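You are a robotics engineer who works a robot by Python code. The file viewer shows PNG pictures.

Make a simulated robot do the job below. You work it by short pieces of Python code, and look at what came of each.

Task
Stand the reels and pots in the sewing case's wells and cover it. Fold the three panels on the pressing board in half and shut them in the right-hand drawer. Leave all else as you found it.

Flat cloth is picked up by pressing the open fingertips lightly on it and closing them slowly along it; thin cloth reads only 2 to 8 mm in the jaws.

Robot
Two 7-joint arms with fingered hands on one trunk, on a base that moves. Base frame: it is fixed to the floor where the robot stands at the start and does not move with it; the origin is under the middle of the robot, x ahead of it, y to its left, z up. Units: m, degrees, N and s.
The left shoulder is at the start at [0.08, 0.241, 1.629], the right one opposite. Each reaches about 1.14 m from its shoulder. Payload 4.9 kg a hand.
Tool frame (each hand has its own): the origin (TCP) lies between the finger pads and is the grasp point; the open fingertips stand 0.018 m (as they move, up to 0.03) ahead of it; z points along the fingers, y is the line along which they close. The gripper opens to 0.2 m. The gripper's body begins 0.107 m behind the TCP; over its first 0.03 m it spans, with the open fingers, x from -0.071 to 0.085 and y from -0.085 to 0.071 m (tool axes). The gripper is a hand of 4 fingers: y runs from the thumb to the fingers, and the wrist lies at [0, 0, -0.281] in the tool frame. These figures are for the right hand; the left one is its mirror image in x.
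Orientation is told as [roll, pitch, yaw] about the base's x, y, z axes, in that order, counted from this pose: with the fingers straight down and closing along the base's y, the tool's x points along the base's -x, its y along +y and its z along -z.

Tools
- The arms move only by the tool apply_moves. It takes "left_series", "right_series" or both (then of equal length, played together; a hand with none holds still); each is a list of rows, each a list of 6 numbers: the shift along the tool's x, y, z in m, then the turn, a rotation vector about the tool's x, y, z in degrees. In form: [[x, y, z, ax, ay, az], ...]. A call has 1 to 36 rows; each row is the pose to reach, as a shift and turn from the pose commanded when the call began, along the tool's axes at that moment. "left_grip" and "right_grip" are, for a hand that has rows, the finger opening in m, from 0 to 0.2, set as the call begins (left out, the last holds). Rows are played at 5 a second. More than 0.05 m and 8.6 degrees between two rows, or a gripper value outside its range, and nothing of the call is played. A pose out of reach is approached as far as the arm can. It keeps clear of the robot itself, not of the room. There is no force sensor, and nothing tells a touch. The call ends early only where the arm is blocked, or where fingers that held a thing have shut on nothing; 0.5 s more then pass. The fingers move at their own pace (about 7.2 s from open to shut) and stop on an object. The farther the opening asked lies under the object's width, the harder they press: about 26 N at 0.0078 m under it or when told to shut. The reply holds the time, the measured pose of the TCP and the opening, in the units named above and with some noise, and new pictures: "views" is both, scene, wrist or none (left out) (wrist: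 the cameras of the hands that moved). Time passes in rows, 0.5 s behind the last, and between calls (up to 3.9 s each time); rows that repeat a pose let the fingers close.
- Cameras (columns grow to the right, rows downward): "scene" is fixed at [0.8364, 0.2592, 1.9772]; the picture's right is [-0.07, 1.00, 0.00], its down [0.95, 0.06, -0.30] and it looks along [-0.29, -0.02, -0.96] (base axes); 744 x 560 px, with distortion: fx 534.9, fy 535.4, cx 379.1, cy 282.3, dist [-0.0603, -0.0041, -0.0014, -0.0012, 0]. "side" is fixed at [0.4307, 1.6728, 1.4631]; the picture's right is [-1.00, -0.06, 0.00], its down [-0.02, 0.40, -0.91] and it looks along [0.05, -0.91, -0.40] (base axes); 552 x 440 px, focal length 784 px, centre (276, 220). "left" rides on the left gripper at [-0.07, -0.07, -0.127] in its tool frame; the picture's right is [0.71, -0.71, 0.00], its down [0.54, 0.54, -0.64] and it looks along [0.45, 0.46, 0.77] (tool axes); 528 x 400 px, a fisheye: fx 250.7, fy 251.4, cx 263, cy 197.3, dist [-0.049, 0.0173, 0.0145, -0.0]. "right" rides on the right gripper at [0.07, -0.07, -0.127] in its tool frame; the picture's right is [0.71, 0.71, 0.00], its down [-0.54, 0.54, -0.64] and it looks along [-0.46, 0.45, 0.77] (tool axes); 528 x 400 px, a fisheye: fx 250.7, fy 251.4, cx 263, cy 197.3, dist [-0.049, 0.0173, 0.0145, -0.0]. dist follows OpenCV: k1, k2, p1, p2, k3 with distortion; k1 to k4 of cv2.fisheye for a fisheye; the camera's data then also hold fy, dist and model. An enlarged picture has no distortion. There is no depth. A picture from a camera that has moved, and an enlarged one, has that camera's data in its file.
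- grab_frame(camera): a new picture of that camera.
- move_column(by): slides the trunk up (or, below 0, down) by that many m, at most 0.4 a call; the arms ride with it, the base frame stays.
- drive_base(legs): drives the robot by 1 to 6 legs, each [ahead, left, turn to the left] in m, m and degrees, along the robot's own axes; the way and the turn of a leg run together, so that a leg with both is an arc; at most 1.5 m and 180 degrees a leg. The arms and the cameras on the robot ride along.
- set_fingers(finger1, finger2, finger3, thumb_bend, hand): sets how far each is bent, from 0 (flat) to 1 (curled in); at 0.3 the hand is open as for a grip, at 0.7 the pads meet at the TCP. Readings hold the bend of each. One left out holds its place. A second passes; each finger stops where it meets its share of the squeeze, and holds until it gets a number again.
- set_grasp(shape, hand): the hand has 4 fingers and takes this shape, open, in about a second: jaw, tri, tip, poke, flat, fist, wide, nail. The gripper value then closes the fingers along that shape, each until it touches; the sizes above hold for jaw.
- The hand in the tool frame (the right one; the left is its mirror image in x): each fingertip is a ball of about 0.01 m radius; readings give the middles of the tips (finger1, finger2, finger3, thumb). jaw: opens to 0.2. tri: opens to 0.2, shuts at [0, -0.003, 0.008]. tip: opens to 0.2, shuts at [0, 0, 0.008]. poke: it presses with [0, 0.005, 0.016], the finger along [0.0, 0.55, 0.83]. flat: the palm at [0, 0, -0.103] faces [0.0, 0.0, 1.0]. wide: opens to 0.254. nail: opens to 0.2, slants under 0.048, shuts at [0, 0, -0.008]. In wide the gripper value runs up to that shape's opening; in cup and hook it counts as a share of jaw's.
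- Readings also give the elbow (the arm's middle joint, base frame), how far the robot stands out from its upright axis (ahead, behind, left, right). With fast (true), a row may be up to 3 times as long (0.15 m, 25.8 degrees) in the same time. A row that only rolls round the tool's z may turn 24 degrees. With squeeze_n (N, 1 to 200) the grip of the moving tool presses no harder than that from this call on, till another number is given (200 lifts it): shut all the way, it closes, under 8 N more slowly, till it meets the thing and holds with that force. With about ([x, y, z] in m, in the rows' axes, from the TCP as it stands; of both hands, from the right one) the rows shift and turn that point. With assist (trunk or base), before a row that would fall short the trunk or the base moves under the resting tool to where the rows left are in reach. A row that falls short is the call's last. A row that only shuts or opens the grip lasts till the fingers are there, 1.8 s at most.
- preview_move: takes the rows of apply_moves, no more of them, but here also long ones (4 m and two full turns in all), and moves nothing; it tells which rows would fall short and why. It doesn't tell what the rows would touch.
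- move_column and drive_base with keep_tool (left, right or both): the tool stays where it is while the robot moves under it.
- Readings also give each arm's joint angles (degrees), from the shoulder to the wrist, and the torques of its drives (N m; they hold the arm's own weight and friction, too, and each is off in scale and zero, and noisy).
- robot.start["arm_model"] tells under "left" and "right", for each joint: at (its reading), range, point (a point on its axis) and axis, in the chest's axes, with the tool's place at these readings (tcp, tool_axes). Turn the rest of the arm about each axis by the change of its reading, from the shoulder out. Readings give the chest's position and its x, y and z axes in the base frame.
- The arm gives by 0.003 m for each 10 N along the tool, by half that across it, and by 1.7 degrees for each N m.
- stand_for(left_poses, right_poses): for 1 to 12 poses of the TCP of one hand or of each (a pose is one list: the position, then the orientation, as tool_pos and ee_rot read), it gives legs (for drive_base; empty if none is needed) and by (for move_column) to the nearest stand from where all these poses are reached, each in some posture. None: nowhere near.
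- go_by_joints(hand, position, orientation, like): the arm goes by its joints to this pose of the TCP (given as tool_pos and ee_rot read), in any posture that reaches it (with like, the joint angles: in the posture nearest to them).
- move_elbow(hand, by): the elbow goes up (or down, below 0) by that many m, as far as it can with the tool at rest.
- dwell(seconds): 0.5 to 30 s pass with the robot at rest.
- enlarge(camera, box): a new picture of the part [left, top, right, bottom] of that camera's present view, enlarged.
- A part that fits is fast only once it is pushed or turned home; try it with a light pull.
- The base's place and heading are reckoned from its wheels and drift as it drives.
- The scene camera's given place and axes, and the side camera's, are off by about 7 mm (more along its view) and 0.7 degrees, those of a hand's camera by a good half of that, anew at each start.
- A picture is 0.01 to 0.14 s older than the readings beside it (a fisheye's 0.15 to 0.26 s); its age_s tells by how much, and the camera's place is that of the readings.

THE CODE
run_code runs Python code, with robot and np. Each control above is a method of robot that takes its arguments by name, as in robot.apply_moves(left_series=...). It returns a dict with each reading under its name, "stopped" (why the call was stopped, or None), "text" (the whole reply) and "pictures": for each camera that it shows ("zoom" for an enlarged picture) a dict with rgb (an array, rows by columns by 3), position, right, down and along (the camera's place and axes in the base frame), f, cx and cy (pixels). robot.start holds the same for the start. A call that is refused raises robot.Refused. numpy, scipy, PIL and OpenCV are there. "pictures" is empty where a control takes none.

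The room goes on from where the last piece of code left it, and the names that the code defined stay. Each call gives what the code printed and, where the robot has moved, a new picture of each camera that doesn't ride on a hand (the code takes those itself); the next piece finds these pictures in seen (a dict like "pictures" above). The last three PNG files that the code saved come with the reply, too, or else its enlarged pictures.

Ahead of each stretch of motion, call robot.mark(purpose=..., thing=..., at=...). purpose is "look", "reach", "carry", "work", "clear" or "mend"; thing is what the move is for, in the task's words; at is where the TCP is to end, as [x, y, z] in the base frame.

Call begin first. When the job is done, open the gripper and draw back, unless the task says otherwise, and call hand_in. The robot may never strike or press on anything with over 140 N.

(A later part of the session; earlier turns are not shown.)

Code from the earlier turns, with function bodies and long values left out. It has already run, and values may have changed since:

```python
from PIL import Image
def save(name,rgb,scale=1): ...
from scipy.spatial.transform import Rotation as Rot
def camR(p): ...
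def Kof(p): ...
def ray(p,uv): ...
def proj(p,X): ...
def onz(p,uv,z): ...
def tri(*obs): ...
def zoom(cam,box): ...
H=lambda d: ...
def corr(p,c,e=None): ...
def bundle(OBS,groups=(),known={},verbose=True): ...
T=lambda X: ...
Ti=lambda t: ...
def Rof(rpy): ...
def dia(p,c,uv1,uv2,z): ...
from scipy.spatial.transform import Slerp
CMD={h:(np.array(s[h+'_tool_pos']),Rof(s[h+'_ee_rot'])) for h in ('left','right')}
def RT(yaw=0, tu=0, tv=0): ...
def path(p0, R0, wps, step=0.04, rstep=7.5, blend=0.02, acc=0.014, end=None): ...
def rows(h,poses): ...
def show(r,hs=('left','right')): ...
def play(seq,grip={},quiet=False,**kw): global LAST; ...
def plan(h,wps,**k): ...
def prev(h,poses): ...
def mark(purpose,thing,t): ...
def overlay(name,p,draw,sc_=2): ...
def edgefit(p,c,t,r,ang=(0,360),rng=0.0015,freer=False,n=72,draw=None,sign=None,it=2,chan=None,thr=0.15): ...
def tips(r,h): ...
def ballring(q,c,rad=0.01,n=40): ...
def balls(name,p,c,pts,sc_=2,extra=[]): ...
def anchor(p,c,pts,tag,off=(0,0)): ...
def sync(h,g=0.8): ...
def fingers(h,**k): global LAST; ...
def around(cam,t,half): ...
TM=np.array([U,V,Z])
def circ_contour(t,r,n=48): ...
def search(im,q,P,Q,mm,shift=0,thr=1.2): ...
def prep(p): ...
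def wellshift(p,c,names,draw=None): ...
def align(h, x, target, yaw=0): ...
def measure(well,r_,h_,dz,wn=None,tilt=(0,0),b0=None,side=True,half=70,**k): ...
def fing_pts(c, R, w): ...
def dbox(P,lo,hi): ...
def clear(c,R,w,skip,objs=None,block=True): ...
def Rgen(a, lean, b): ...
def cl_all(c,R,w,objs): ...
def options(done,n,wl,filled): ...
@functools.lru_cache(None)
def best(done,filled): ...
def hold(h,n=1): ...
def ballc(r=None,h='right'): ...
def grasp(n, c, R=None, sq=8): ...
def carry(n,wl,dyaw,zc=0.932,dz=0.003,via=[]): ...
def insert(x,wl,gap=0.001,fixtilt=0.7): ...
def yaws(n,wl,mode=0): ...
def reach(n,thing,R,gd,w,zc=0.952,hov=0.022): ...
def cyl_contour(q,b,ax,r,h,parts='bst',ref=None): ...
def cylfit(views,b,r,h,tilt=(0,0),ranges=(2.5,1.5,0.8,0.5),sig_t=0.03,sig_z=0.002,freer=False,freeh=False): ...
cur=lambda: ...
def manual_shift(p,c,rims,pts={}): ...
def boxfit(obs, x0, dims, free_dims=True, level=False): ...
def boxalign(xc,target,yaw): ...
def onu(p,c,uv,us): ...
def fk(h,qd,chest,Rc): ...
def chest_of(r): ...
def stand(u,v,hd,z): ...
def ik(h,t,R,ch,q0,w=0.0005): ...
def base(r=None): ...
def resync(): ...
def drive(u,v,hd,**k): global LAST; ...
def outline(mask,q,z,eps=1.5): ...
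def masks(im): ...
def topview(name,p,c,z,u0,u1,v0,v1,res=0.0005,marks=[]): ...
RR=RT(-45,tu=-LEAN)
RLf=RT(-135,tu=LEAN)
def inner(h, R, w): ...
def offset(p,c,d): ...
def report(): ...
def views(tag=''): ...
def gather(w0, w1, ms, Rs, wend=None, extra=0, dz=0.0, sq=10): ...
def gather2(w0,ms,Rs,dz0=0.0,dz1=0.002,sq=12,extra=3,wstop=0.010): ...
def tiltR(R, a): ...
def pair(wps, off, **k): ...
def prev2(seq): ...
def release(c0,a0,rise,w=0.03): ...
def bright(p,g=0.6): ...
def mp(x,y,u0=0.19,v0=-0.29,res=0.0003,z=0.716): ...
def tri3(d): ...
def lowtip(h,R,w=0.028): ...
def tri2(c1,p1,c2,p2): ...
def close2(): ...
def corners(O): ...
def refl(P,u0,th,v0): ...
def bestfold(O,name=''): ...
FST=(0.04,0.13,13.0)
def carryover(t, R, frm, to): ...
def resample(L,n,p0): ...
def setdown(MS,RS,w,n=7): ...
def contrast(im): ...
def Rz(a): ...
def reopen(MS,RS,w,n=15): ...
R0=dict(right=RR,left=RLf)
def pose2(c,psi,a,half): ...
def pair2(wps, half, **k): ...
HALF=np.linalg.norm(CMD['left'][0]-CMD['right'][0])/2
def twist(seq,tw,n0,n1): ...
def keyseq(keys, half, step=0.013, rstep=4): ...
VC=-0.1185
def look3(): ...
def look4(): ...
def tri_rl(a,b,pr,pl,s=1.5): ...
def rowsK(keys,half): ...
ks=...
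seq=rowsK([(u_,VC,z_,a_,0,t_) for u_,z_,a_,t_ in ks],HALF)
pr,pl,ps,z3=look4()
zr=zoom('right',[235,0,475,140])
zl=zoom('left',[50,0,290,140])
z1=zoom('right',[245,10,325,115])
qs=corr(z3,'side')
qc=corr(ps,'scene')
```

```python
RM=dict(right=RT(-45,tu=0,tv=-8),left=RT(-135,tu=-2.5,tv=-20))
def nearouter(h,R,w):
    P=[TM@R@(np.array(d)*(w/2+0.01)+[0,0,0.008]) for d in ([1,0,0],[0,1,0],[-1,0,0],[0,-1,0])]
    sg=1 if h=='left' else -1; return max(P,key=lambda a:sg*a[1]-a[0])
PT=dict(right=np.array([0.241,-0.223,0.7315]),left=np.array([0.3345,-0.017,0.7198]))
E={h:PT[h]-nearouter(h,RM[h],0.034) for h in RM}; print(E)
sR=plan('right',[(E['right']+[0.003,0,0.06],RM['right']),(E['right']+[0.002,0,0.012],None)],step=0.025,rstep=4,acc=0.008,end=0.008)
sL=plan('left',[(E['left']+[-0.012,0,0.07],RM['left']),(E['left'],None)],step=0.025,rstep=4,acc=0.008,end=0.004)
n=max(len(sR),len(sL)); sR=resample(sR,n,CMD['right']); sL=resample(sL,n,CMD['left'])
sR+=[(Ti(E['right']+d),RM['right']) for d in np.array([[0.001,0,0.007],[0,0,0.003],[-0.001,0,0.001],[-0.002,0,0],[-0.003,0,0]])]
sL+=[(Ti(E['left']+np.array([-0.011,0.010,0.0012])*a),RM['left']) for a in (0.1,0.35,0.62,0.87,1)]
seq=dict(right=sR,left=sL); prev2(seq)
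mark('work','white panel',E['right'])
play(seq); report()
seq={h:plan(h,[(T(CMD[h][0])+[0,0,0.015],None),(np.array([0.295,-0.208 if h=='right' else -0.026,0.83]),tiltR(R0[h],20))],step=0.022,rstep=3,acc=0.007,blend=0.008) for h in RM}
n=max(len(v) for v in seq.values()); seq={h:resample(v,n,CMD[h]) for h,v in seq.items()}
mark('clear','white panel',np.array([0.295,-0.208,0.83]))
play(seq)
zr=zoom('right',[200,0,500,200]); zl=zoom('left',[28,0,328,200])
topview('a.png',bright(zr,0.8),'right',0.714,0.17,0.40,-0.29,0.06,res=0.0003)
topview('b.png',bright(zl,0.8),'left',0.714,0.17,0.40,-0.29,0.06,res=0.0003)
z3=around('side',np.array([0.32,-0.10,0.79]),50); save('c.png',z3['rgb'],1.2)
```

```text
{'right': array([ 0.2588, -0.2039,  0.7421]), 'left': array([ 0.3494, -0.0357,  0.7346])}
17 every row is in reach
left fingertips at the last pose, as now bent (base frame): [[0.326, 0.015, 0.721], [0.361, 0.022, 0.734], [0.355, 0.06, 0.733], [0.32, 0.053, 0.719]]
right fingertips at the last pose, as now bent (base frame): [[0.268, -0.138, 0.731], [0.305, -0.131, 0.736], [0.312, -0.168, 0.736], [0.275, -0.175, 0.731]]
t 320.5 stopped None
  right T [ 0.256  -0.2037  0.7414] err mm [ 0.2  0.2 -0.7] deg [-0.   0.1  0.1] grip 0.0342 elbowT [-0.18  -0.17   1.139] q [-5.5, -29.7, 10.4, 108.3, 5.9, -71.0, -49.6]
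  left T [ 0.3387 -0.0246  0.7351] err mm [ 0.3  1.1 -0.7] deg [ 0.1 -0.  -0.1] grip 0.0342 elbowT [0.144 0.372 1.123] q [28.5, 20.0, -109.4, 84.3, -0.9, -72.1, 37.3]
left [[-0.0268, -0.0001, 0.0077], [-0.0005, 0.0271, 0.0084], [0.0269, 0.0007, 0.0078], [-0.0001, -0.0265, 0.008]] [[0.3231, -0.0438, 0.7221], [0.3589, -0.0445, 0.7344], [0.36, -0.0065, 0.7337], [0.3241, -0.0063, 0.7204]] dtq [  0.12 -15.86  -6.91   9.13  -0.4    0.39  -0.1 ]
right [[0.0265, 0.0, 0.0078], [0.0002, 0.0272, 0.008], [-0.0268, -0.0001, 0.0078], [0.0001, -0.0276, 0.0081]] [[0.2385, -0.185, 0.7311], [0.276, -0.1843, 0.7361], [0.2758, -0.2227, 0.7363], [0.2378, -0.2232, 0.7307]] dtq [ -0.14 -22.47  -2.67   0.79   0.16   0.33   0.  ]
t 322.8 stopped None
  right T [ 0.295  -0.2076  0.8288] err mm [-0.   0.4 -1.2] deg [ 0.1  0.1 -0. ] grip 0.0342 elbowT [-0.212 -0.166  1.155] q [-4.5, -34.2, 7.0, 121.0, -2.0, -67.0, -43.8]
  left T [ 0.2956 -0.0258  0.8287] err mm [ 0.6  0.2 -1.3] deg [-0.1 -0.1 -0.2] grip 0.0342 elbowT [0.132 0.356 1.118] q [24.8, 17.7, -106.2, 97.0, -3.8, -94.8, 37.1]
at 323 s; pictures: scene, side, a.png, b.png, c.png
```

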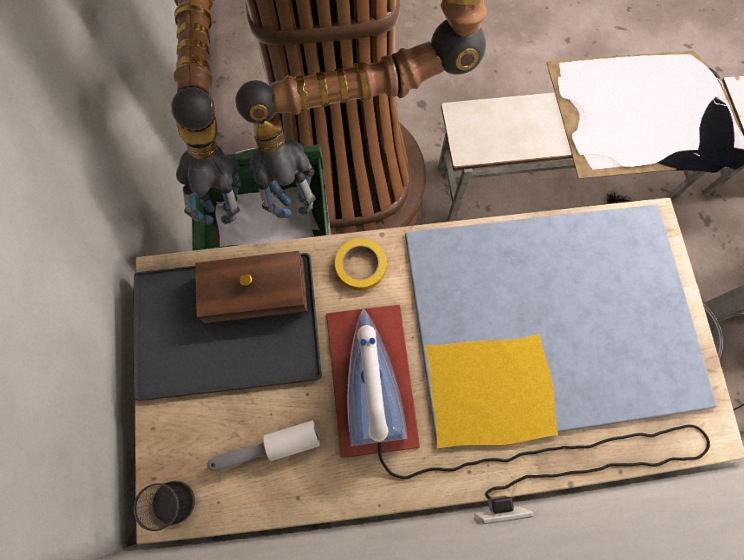

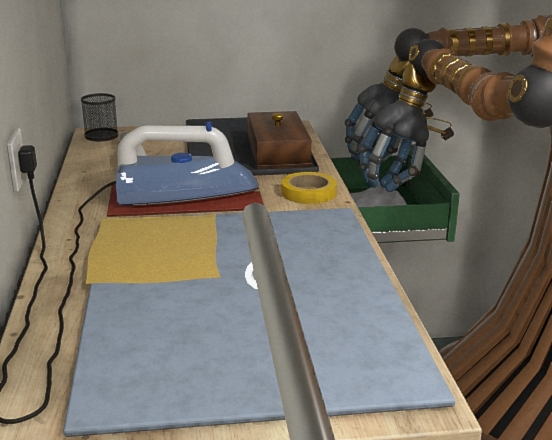

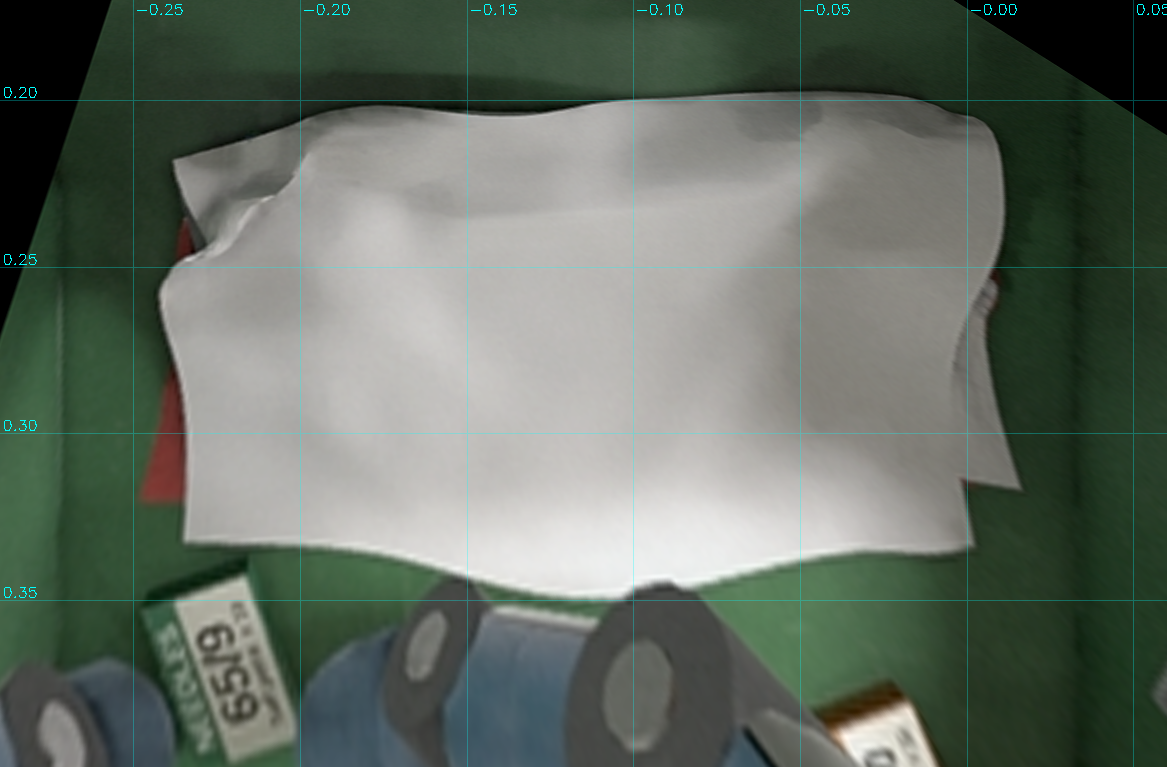

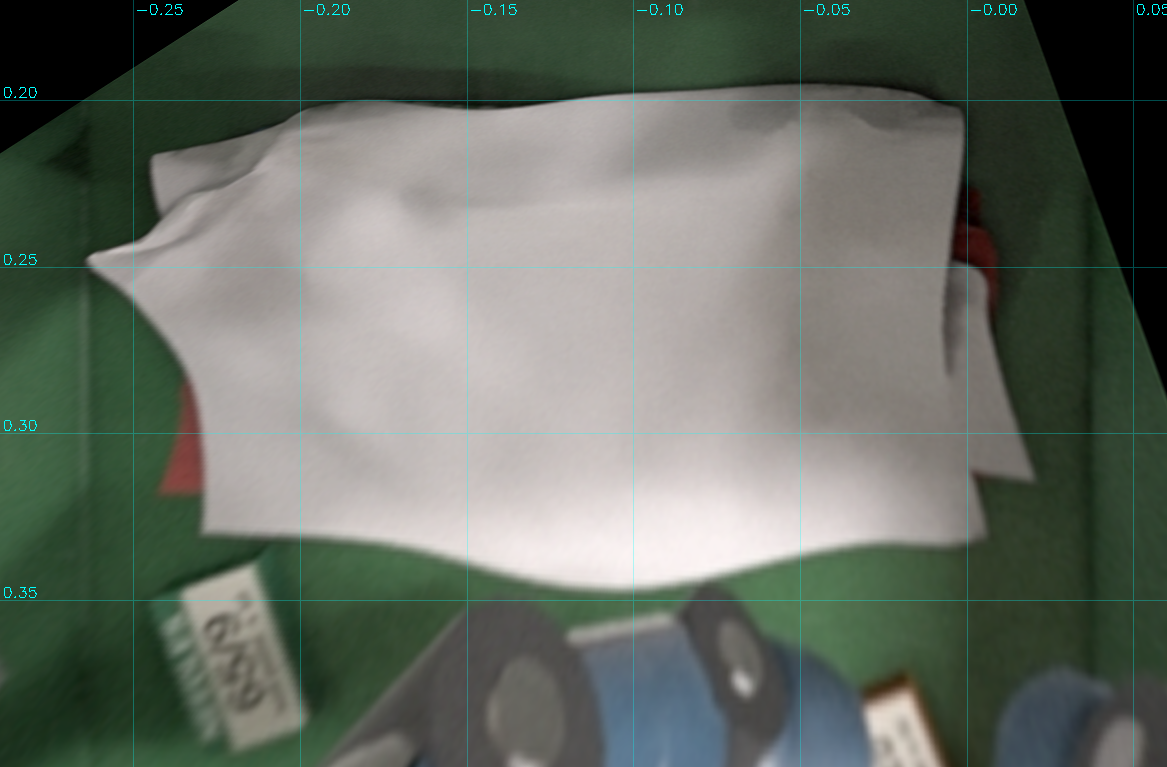

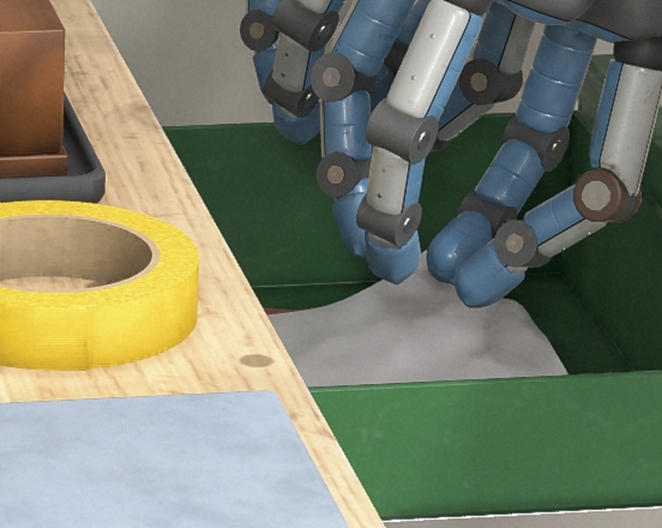

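```python
ch=stand(0.04,0.13,13,1.548); qb=dict(right=np.array([-25,39,-29,61,15,-101,20.]),left=np.array([57,73,-113,84,68,-68,-24.]))
RS=dict(right=Rz(-1.3)@RR,left=Rz(-1.3)@RLf)
for nm,tr_,tl_ in (('open',(0.782,0.262,0.892),(0.787,0.55,0.892)),('shut',(0.782,0.30,0.892),(0.787,0.515,0.892)),('up',(0.76,0.30,1.0),(0.765,0.515,1.0))):
    print(nm,ik('right',tr_,RS['right'],ch,qb['right']),ik('left',tl_,RS['left'],ch,qb['left']))
b0=base(); print(b0)
MID=dict(right=(0.50,0.285,0.96),left=(0.47,0.52,0.96))
seq={}
for h in RS:
    t,R=carryover(MID[h],Rz(6)@tiltR(R0[h],14),FST,b0); print(h,t.round(3))
    s=T(CMD[h][0]); o=-0.11 if h=='right' else 0.11
    seq[h]=plan(h,[((0.29,s[1],0.925),tiltR(R0[h],22)),((0.33,0.12+o,0.96),None),(t,R)],step=0.042,blend=0.05,acc=0.012)
n=max(len(v) for v in seq.values()); seq={h:resample(v,n,CMD[h]) for h,v in seq.items()}
prev2(seq)
for i in range(0,n,2): print(T(seq['right'][i][0]).round(3),T(seq['left'][i][0]).round(3))
```

```text
open (array([ -6.,  40., -28.,  51.,  13., -92.,  -3.]), np.float64(0.0), array([0.46, 0.03, 1.23])) (array([  21.,   69., -111.,   45.,   82.,  -62.,  -28.]), np.float64(0.0), array([0.43, 0.58, 1.37]))
shut (array([-11.,  44., -28.,  43.,  15., -88.,  -1.]), np.float64(0.0), array([0.47, 0.06, 1.25])) (array([  19.,   69., -111.,   47.,   81.,  -63.,  -24.]), np.float64(0.0), array([0.43, 0.57, 1.37]))
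up (array([  -7.,   41.,  -28.,   65.,   14., -106.,    1.]), np.float64(0.0), array([0.47, 0.04, 1.23])) (array([  28.,   78., -111.,   69.,   81.,  -70.,  -14.]), np.float64(0.0), array([0.42, 0.64, 1.44]))
[-0.0769  0.1009  0.35  ]
right [0.406 0.151 0.96 ]
left [0.428 0.387 0.96 ]
17 every row is in reach
left fingertips at the last pose, as now bent (base frame): [[0.336, 0.44, 0.945], [0.373, 0.443, 0.954], [0.369, 0.481, 0.958], [0.332, 0.478, 0.949]]
right fingertips at the last pose, as now bent (base frame): [[0.355, 0.24, 0.945], [0.392, 0.243, 0.954], [0.393, 0.205, 0.958], [0.356, 0.202, 0.949]]
[ 0.295 -0.208  0.836] [ 0.295 -0.026  0.836]
[ 0.293 -0.208  0.874] [ 0.292 -0.026  0.882]
[ 0.295 -0.185  0.922] [0.296 0.009 0.929]
[ 0.306 -0.121  0.939] [0.308 0.087 0.94 ]
[ 0.319 -0.049  0.95 ] [0.32  0.166 0.951]
[0.338 0.02  0.959] [0.34  0.242 0.959]
[0.37  0.084 0.96 ] [0.38  0.311 0.96 ]
[0.396 0.133 0.96 ] [0.416 0.367 0.96 ]
[0.406 0.151 0.96 ] [0.428 0.387 0.96 ]
at 323 s; pictures: scene, side
```

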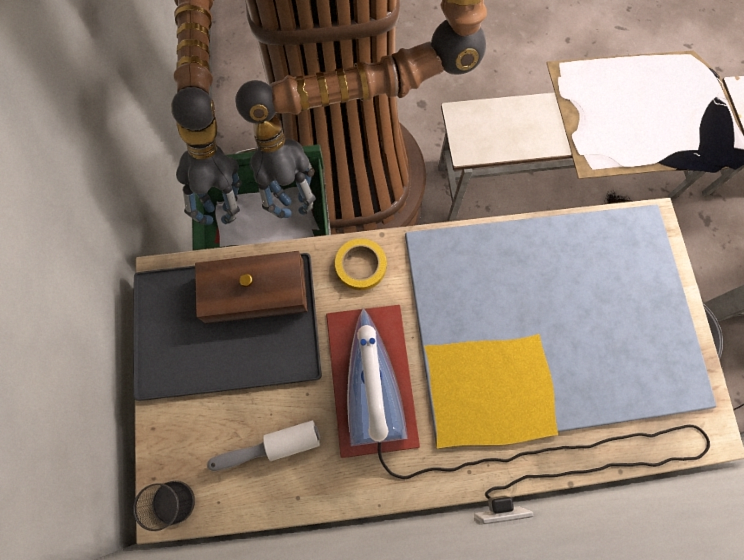

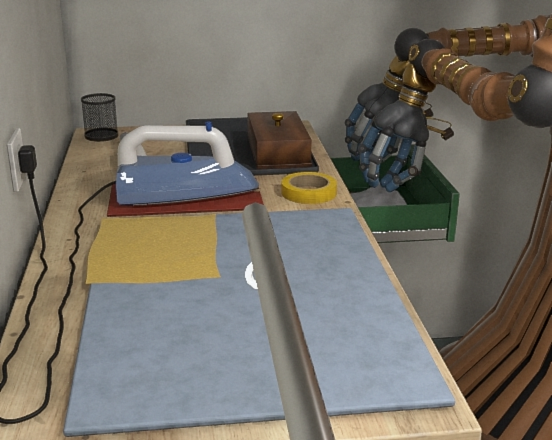

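```python
mark('reach','yellow panel',np.array([0.782,0.262,0.892]))
play(seq,{'left':0.11,'right':0.11})
drive(*FST)
HV=dict(right=(0.762,0.272,0.95),left=(0.77,0.50,0.945))
seq={h:plan(h,[(HV[h],RS[h])],step=0.04,acc=0.012,end=0.008) for h in RS}
n=max(len(v) for v in seq.values()); seq={h:resample(v,n,CMD[h]) for h,v in seq.items()}
play(seq)
pr=robot.grab_frame(camera='right')['pictures']['right']; pl=robot.grab_frame(camera='left')['pictures']['left']
topview('a.png',pr,'right',0.874,0.63,0.95,0.10,0.56,res=0.0005)
topview('b.png',pl,'left',0.874,0.63,0.95,0.10,0.56,res=0.0005)
```

```text
t 327.3 stopped None
  right T [0.4067 0.1511 0.9598] err mm [ 0.9 -0.3 -0.2] deg [-0.1 -0.1  0.2] grip 0.1097 elbowT [ 0.073 -0.106  1.106] q [-9.6, 5.2, -36.8, 109.2, -12.7, -109.2, 4.4]
  left T [0.4289 0.3871 0.9589] err mm [ 0.9 -0.1 -1.1] deg [ 0.  -0.1  0. ] grip 0.1095 elbowT [0.166 0.711 1.357] q [70.6, 67.8, -126.6, 124.4, 34.2, -74.7, 19.1]
leg [ 0.12   0.015 12.65 ] base [ 0.0392  0.1287 12.95  ] None [0.0181, 0.1373, 1.5485]
t 329.3 stopped None
  left T [0.4683 0.5214 0.9588] err mm [0. 0. 0.] deg [0. 0. 0.] grip 0.1095 elbowT [0.14  0.779 1.357] q [70.7, 67.9, -126.6, 124.5, 34.1, -74.7, 19.2]
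  right T [0.4981 0.2863 0.9594] err mm [0. 0. 0.] deg [0. 0. 0.] grip 0.1097 elbowT [ 0.229 -0.039  1.106] q [-9.7, 5.3, -36.8, 109.2, -12.4, -109.4, 4.9]
t 332.2 stopped None
  right T [0.7611 0.2714 0.95  ] err mm [-0.9 -0.6  0. ] deg [-0.2 -0.   0.3] grip 0.1097 elbowT [0.442 0.029 1.212] q [-7.3, 36.4, -24.1, 64.9, 9.5, -102.5, -2.6]
  left T [0.7699 0.5001 0.9452] err mm [-0.1  0.1  0.2] deg [-0.2  0.1 -0.2] grip 0.1095 elbowT [0.402 0.614 1.372] q [27.3, 67.6, -100.3, 63.2, 68.1, -73.9, -17.1]
at 332 s; pictures: scene, side, a.png, b.png
```

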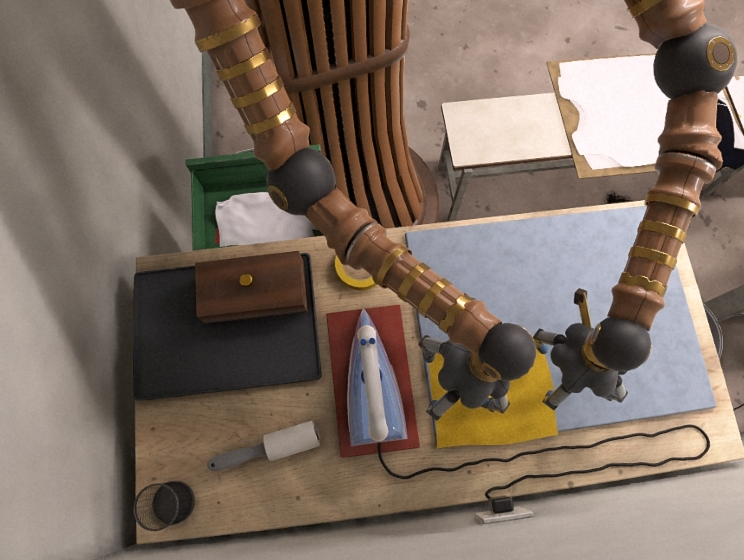

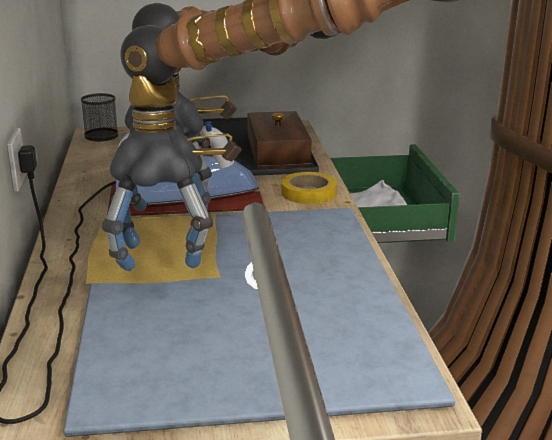

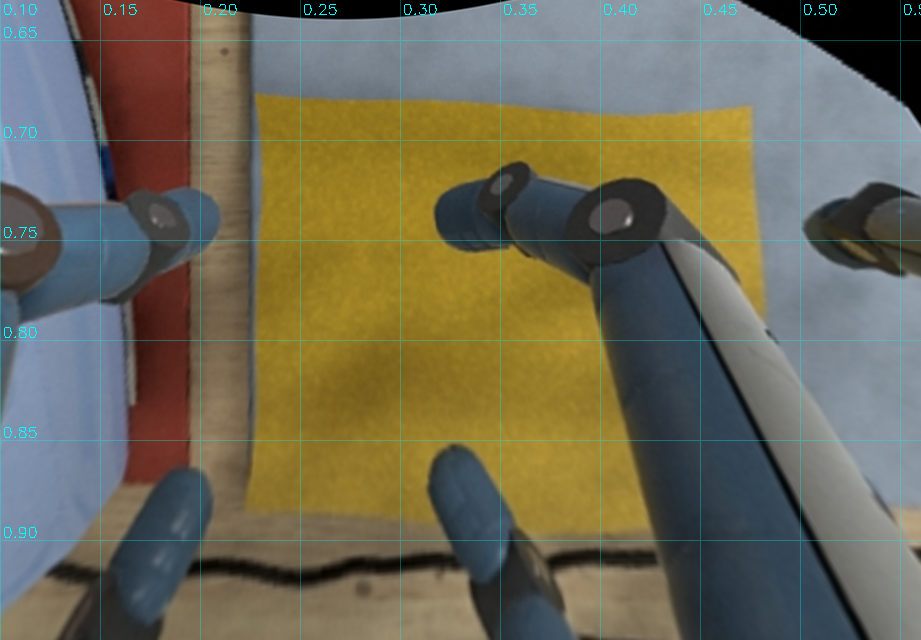

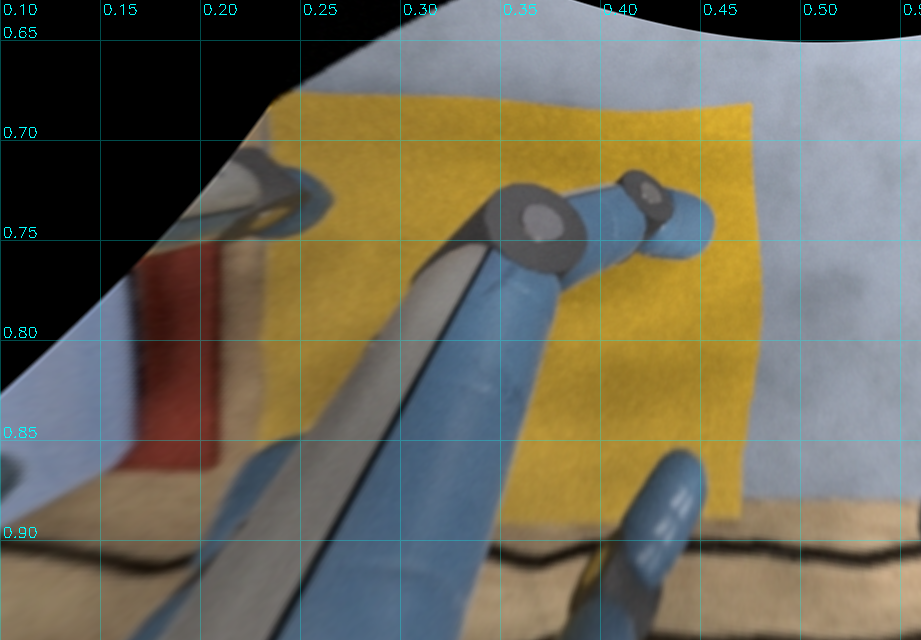

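```python
mL=np.array([0.786,0.450,0.8806])
sL=setdown(dict(left=mL),RS,0.11)['left']
e=mL-inner('left',RS['left'],0.11)
sL+=[(Ti(e+[0,0.048*a,0]),RS['left']) for a in (0.06,0.2,0.38,0.58,0.77,0.92,1)]
eR=np.array([0.783,0.304,0.8802])-inner('right',RS['right'],0.11); print(eR)
s=T(CMD['right'][0]); n=len(sL)
sR=[(Ti(s+(eR+[-0.004,0.003,0.035]-s)*(lambda a:a*a*(3-2*a))((i+1)/n)),RS['right']) for i in range(n)]
mark('work','yellow panel',e+[0,0.048,0])
play(dict(left=sL,right=sR),{'left':0.11,'right':0.11},squeeze_n=12)
report()
pr=robot.grab_frame(camera='right')['pictures']['right']; pl=robot.grab_frame(camera='left')['pictures']['left']
topview('a.png',pr,'right',0.874,0.63,0.95,0.12,0.58,res=0.0005)
topview('b.png',pl,'left',0.874,0.63,0.95,0.12,0.58,res=0.0005)
```

```text
[0.782  0.2591 0.893 ]
t 336.1 stopped None
  left T [0.7876 0.5401 0.8957] err mm [ 0.6 -2.7  2.3] deg [-0.9  0.2 -0.2] grip 0.1093 elbowT [0.409 0.582 1.349] q [23.1, 64.1, -98.0, 47.7, 69.6, -68.5, -27.9]
  right T [0.7786 0.2623 0.9284] err mm [0.6 0.1 0.4] deg [-0.2 -0.   0.3] grip 0.1097 elbowT [0.45 0.03 1.22] q [-7.0, 37.8, -23.8, 59.2, 9.6, -98.2, -4.1]
left [[-0.0653, -0.0004, 0.0079], [0.0007, 0.0649, 0.0076], [0.0656, -0.001, 0.0084], [-0.0002, -0.0642, 0.0083]] [[0.7399, 0.4964, 0.8839], [0.8328, 0.4944, 0.884], [0.8345, 0.5865, 0.8914], [0.7433, 0.5871, 0.8916]] dtq [ 2.14  2.03 -4.87 -0.32 -0.89 -0.33 -0.02]
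right [[0.0648, 0.0003, 0.0075], [0.0005, 0.0646, 0.0074], [-0.0646, -0.0004, 0.0081], [0.0002, -0.0653, 0.0079]] [[0.7338, 0.308, 0.9159], [0.8247, 0.3064, 0.9161], [0.8231, 0.2149, 0.9253], [0.7314, 0.2165, 0.9255]] dtq [-0.19  2.83 -1.24  0.72 -0.02 -0.1   0.01]
at 336 s; pictures: scene, side, a.png, b.png
```

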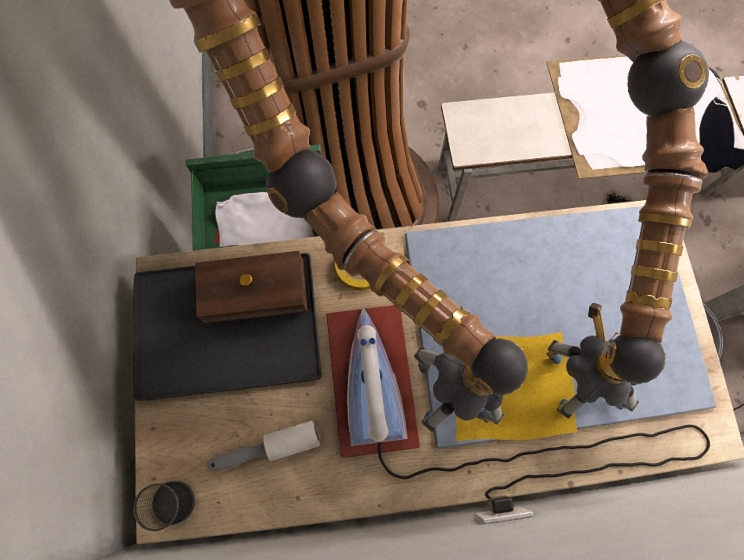

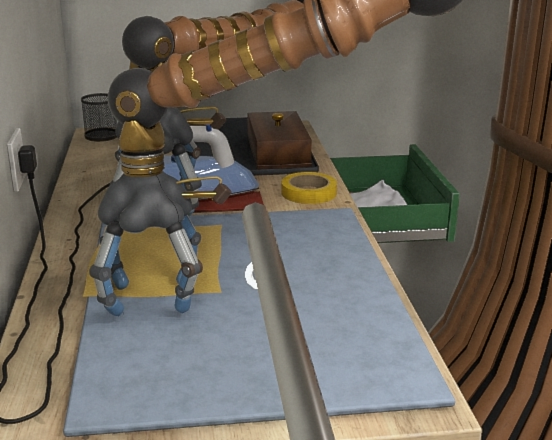

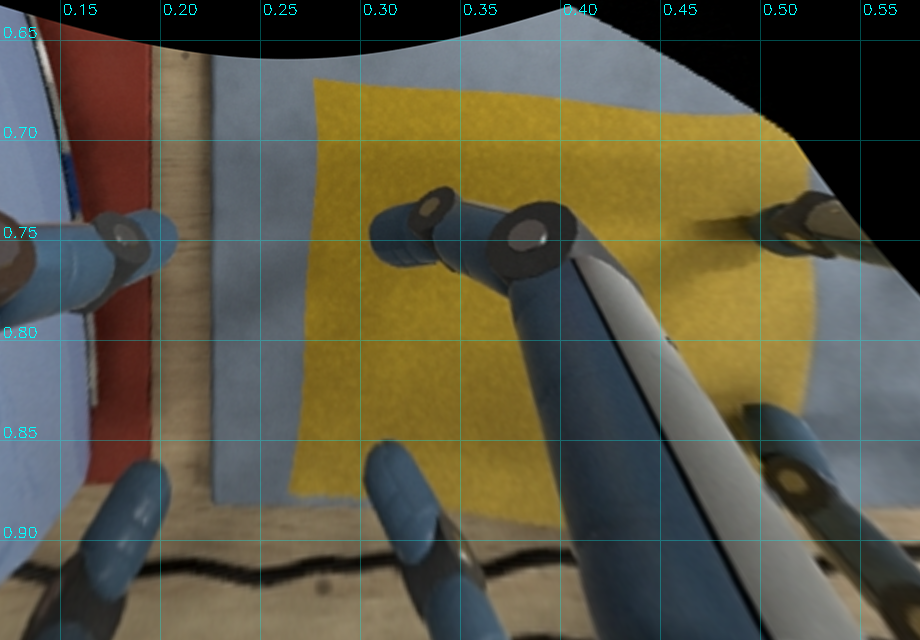

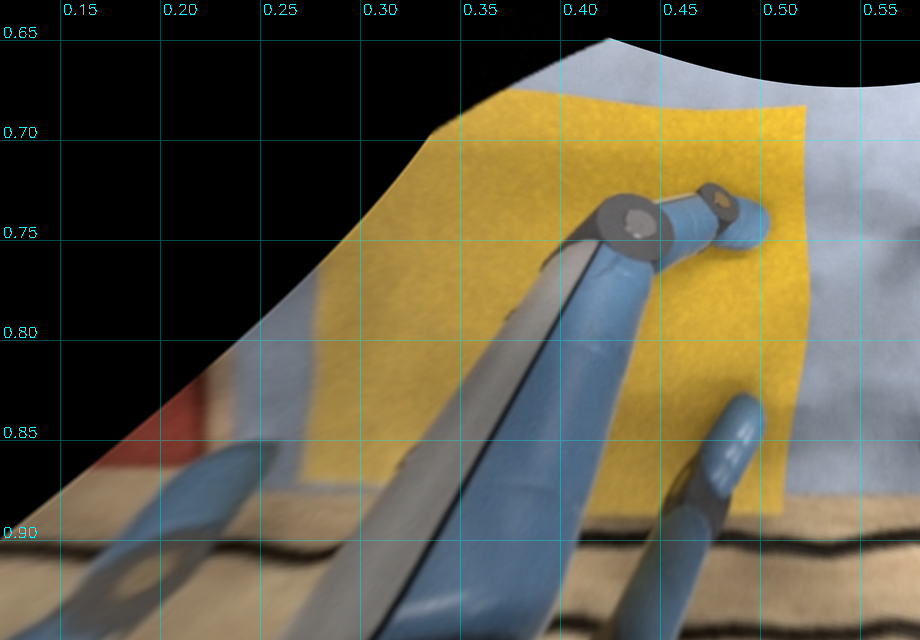

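```python
RS['right']=Rz(-3.3)@RR
MS=dict(right=np.array([0.7758,0.302,0.8803]),left=np.array([0.786,0.4965,0.8805]))
mark('reach','yellow panel',MS['right']-inner('right',RS['right'],0.11))
play(setdown(MS,RS,0.11,n=5),{'left':0.11,'right':0.11},squeeze_n=12)
report()
gather(0.11,0.028,MS,RS,sq=12)
report()
z1=zoom('right',[190,90,410,310]); z2=zoom('left',[120,90,340,310])
save('a.png',np.hstack([z1['rgb'],z2['rgb']]),1.4)
s1=around('side',np.array([0.785,0.42,0.90]),90); save('c.png',s1['rgb'],1.2)
save('b.png',np.hstack([robot.grab_frame(camera=c)['pictures'][c]['rgb'] for c in ('right','left')]),1.5)
```

```text
t 337.6 stopped None
  right T [0.7736 0.2585 0.8965] err mm [0.4 1.3 3.4] deg [0.6 0.  0. ] grip 0.1096 elbowT [0.445 0.029 1.215] q [-7.3, 36.8, -23.1, 56.1, 9.6, -94.2, -2.6]
  left T [0.7877 0.5404 0.8955] err mm [ 0.6 -0.9  2.2] deg [-0.7 -0.1 -0.2] grip 0.1093 elbowT [0.41  0.581 1.349] q [22.9, 64.1, -98.1, 47.5, 69.4, -68.4, -27.9]
left [[-0.0628, -0.0001, 0.0073], [-0.0003, 0.0648, 0.0076], [0.0656, -0.001, 0.0084], [-0.0002, -0.0642, 0.0083]] [[0.7421, 0.4982, 0.8841], [0.8321, 0.4941, 0.8837], [0.8346, 0.5869, 0.8915], [0.7434, 0.5874, 0.8914]] dtq [ 0.12  0.93 -4.38  0.69  0.02 -0.43  0.03]
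right [[0.0648, 0.0003, 0.0075], [0.0004, 0.0636, 0.0071], [-0.0646, -0.0004, 0.0081], [0.0002, -0.0653, 0.0079]] [[0.7306, 0.3062, 0.8847], [0.8208, 0.3003, 0.8851], [0.8163, 0.2095, 0.8927], [0.7247, 0.2147, 0.8931]] dtq [-0.09 -0.44 -1.98 -2.77 -0.09  0.01  0.  ]
t 341.1 stopped None
  right T [0.7757 0.2858 0.8937] err mm [ 0.9 -0.2  3.7] deg [-0.   0.1 -0. ] grip 0.0273 elbowT [0.455 0.052 1.232] q [-10.6, 40.2, -22.9, 49.9, 10.2, -91.9, -0.8]
  left T [0.7862 0.513  0.8923] err mm [-0.1  0.5  2.1] deg [-0.1  0.1 -0.2] grip 0.0273 elbowT [0.415 0.573 1.349] q [21.5, 64.4, -99.9, 49.3, 69.6, -68.3, -24.1]
left [[-0.0216, 0.0002, 0.0082], [0.0009, 0.0232, 0.0076], [0.0232, 0.0001, 0.0075], [-0.0003, -0.0242, 0.0088]] [[0.7707, 0.4989, 0.8826], [0.8029, 0.4977, 0.8831], [0.8031, 0.5296, 0.8865], [0.7694, 0.5312, 0.8853]] dtq [-1.68  0.43 -2.94  2.    0.73  0.58 -0.05]
right [[0.0226, 0.0, 0.0079], [0.0003, 0.0223, 0.008], [-0.0231, -0.0004, 0.0088], [-0.0001, -0.0242, 0.0087]] [[0.7606, 0.3018, 0.8842], [0.7921, 0.2999, 0.8841], [0.7908, 0.2675, 0.8867], [0.7577, 0.2688, 0.8869]] dtq [-1.45  1.96 -1.71 -0.98  0.49  0.47  0.03]
at 341 s; pictures: scene, side, a.png, c.png, b.png
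```

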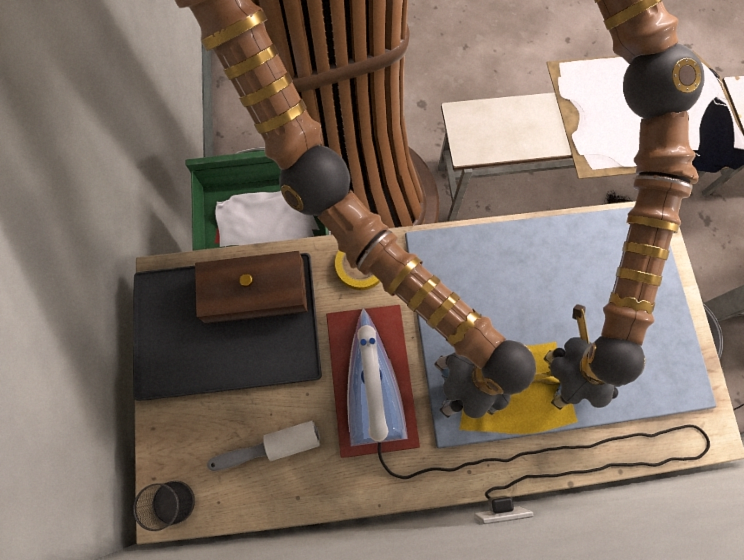

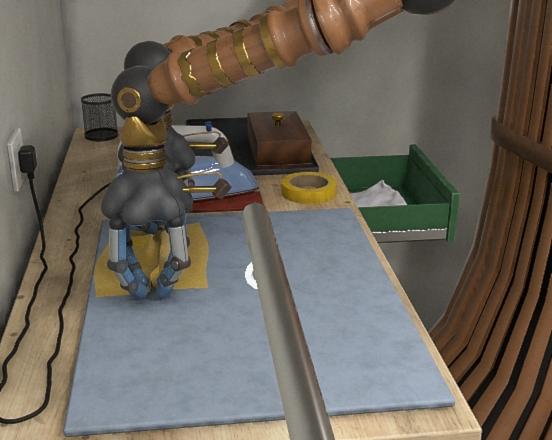

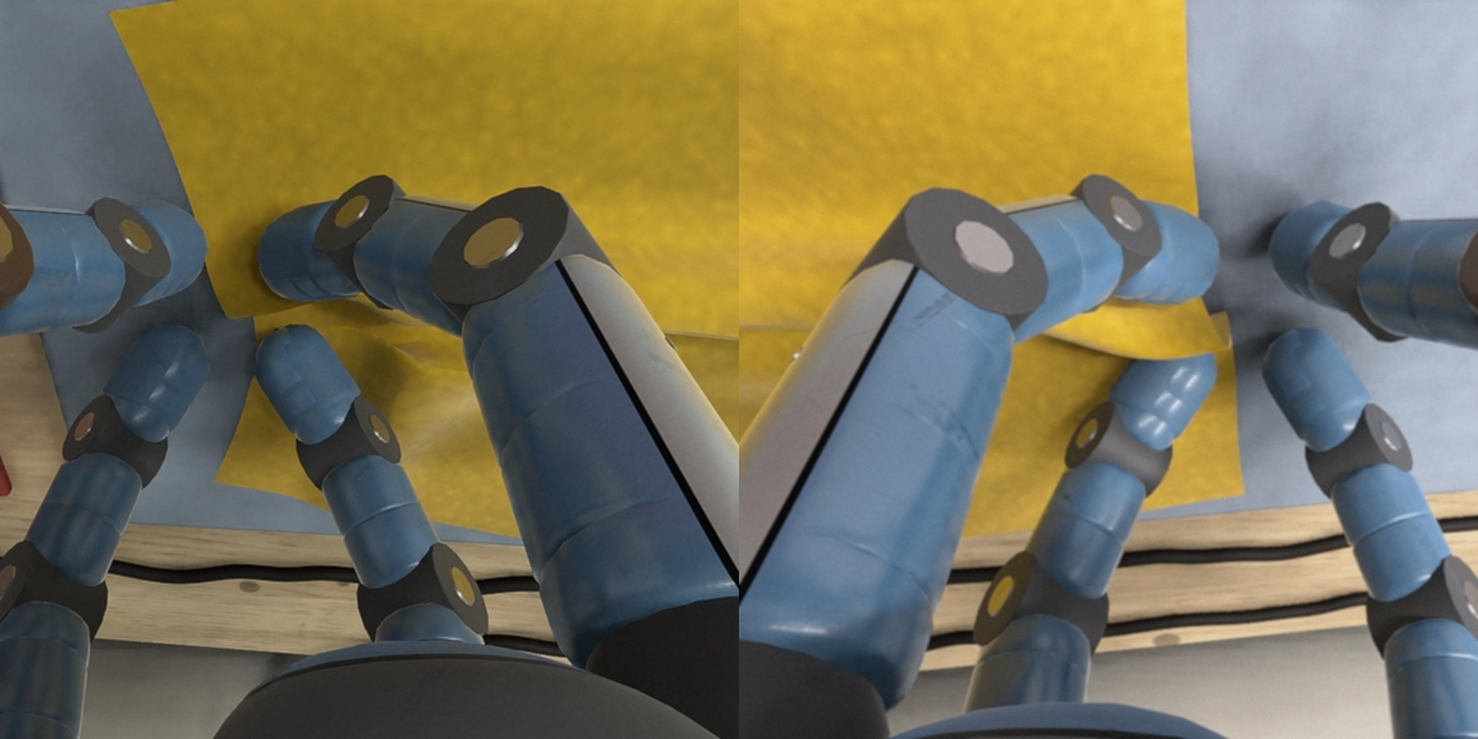

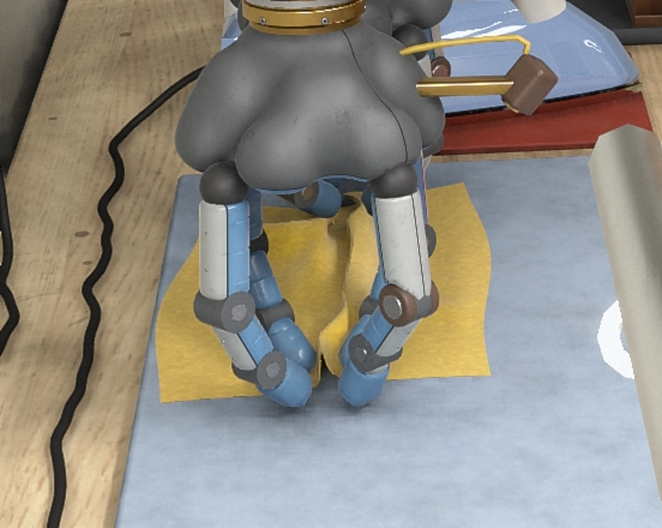

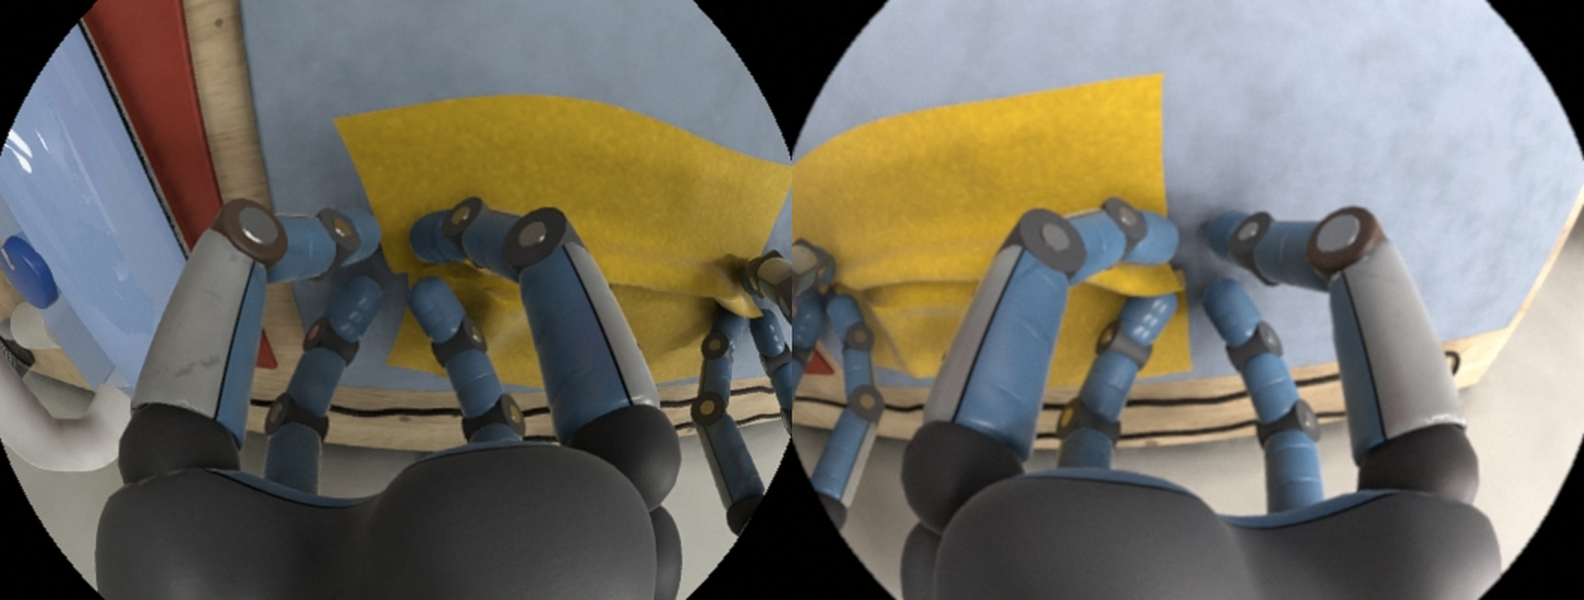

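```python
pr=robot.grab_frame(camera='right')['pictures']['right']; pl=robot.grab_frame(camera='left')['pictures']['left']
topview('a1.png',pr,'right',0.874,0.66,0.91,0.23,0.56,res=0.0004)
topview('a2.png',pl,'left',0.874,0.66,0.91,0.23,0.56,res=0.0004)
im=np.hstack([np.array(Image.open('a1.png')),np.array(Image.open('a2.png'))])
s1=around('side',np.array([0.778,0.30,0.885]),28); z2=zoom('left',[5,150,95,240])
ps=zoom('scene',[430,320,610,450]); topview('c.png',ps,'scene',0.874,0.66,0.91,0.23,0.56,res=0.0004); C_=np.array(Image.open('c.png'))
save('a.png',im,1); save('b.png',np.hstack([s1['rgb'],z2['rgb'][44:484]]),1.4); save('c.png',C_,1)
```

```text
at 341 s; pictures: a.png, b.png, c.png
```

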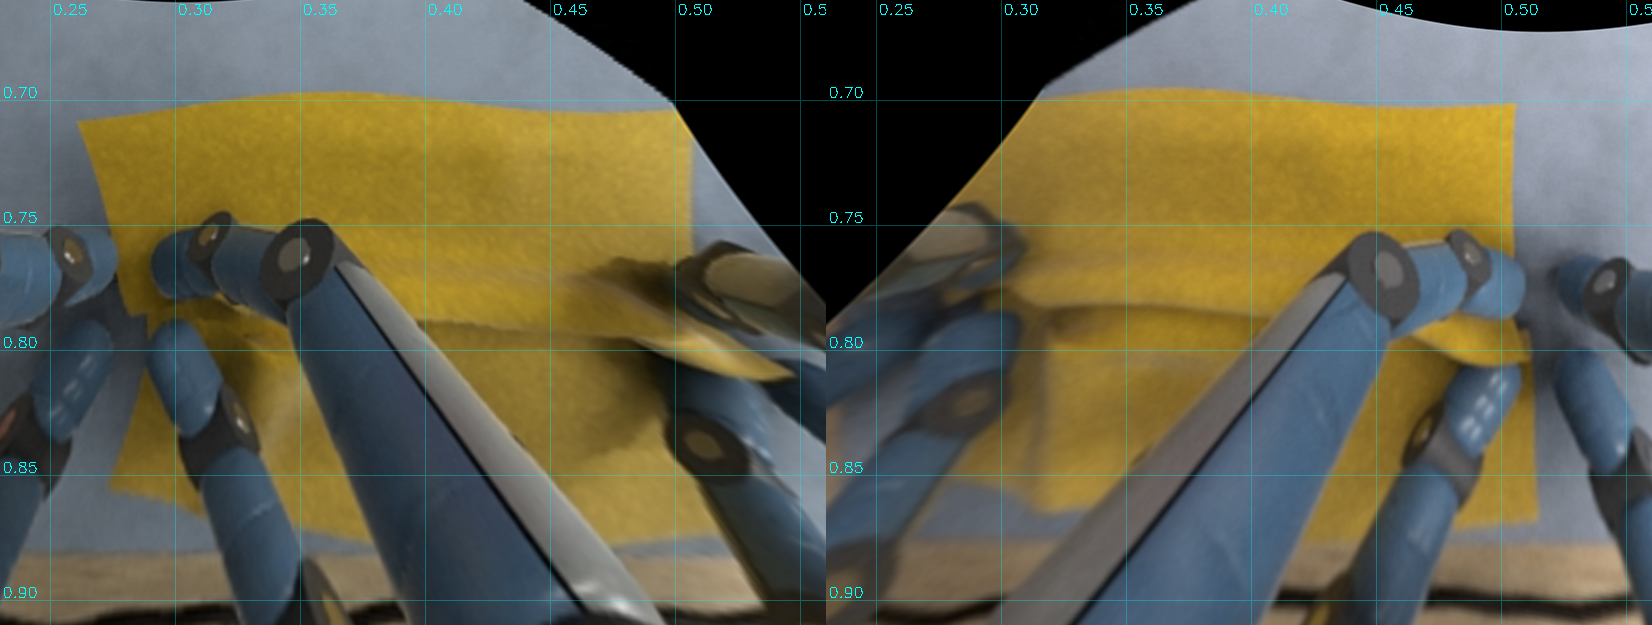

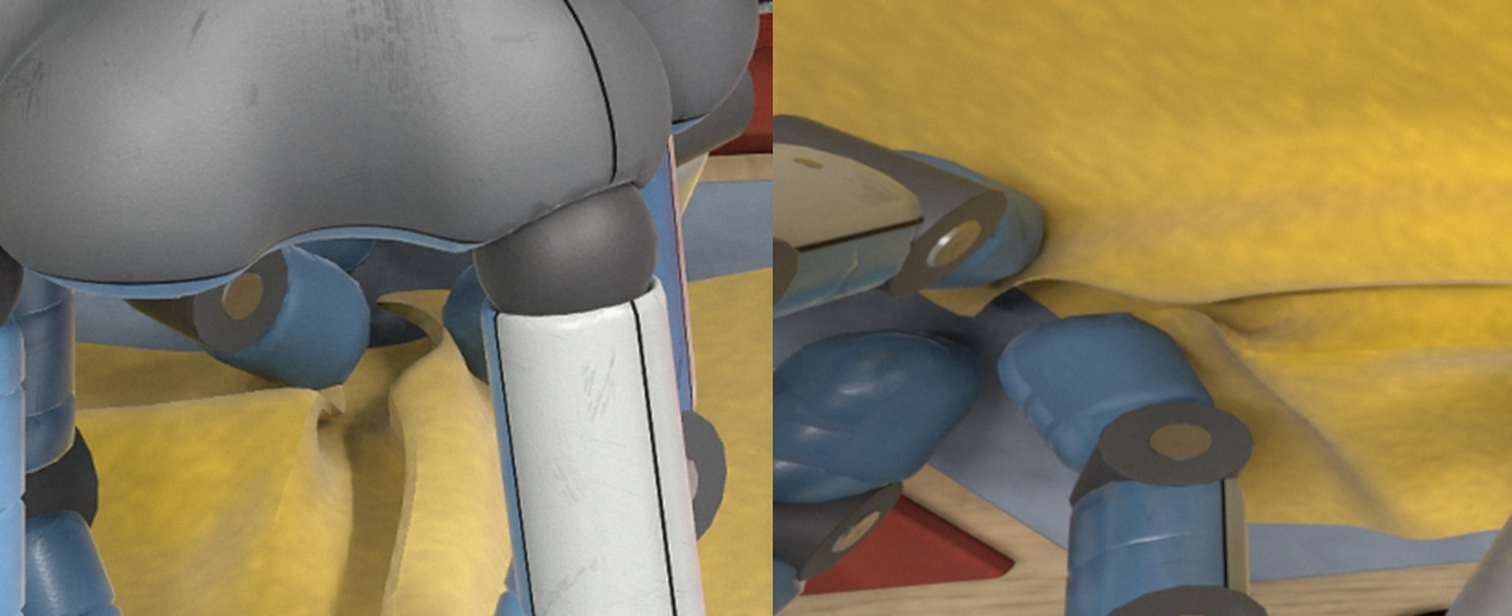

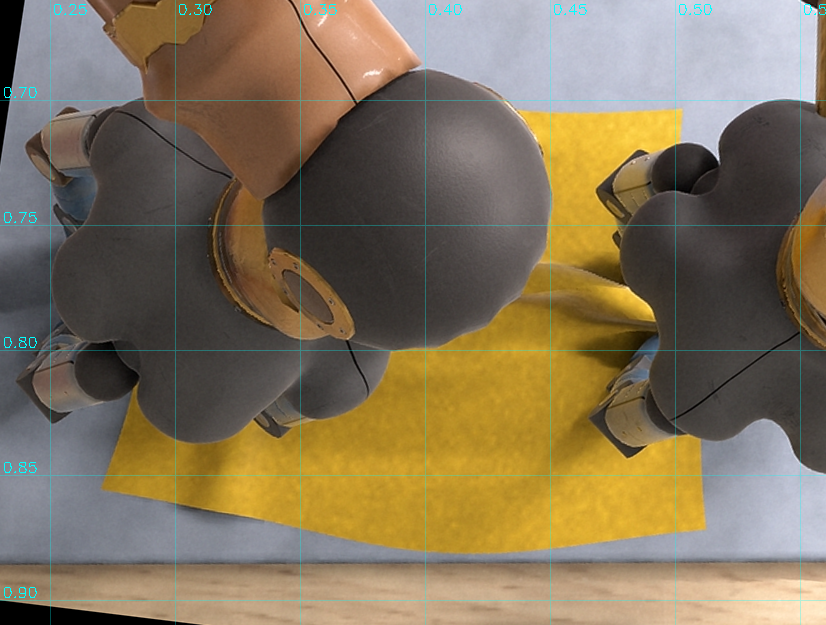

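```python
RS=dict(right=Rz(7)@RR,left=Rz(7)@RLf); W2=0.07
MS=dict(right=np.array([0.7825,0.307,0.8803]),left=np.array([0.786,0.481,0.8803]))
mark('mend','yellow panel',MS['right']-inner('right',RS['right'],W2))
s={h:[(Ti(T(CMD[h][0])+[0,0,d]),CMD[h][1]) for d in (0.005,0.013)] for h in RS}
play(s,quiet=True)
seq={}
for h in RS:
    e=MS[h]-inner(h,RS[h],W2)+[0,0,0.028]; s=T(CMD[h][0]); sl=Slerp([0,1],Rot.from_matrix([CMD[h][1],RS[h]])); L=[]
    for i in range(1,8):
        a=i/7; a=a*a*(3-2*a); b=min(1,i/3); L.append((Ti(np.r_[s[:2]+(e-s)[:2]*a,s[2]+(e-s)[2]*b]),sl(a).as_matrix()))
    seq[h]=L
play(seq,{'left':W2,'right':W2},squeeze_n=12)
pr=robot.grab_frame(camera='right')['pictures']['right']; pl=robot.grab_frame(camera='left')['pictures']['left']
topview('a1.png',pr,'right',0.874,0.66,0.91,0.23,0.56,res=0.0004)
topview('a2.png',pl,'left',0.874,0.66,0.91,0.23,0.56,res=0.0004)
im=np.hstack([np.array(Image.open('a1.png')),np.array(Image.open('a2.png'))])
s1=around('side',np.array([0.785,0.42,0.90]),70)
ps=zoom('scene',[430,320,610,450]); topview('c.png',ps,'scene',0.874,0.66,0.91,0.23,0.56,res=0.0004); C_=np.array(Image.open('c.png'))
save('a.png',im,1); save('b.png',s1['rgb'],1.4); save('c.png',C_,1)
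```

```text
t 344.7 stopped None
  right T [0.7866 0.2772 0.9195] err mm [ 0.4  0.7 -0.1] deg [ 0.2  0.3 -0.2] grip 0.0699 elbowT [0.458 0.04  1.229] q [-8.1, 39.8, -24.7, 54.8, 10.7, -95.0, -11.1]
  left T [0.7828 0.5119 0.9197] err mm [0.5 0.4 0.1] deg [-0.2  0.2 -0.2] grip 0.0685 elbowT [0.412 0.589 1.359] q [23.7, 65.6, -98.4, 54.2, 68.5, -72.4, -14.1]
at 345 s; pictures: scene, side, a.png, b.png, c.png
```

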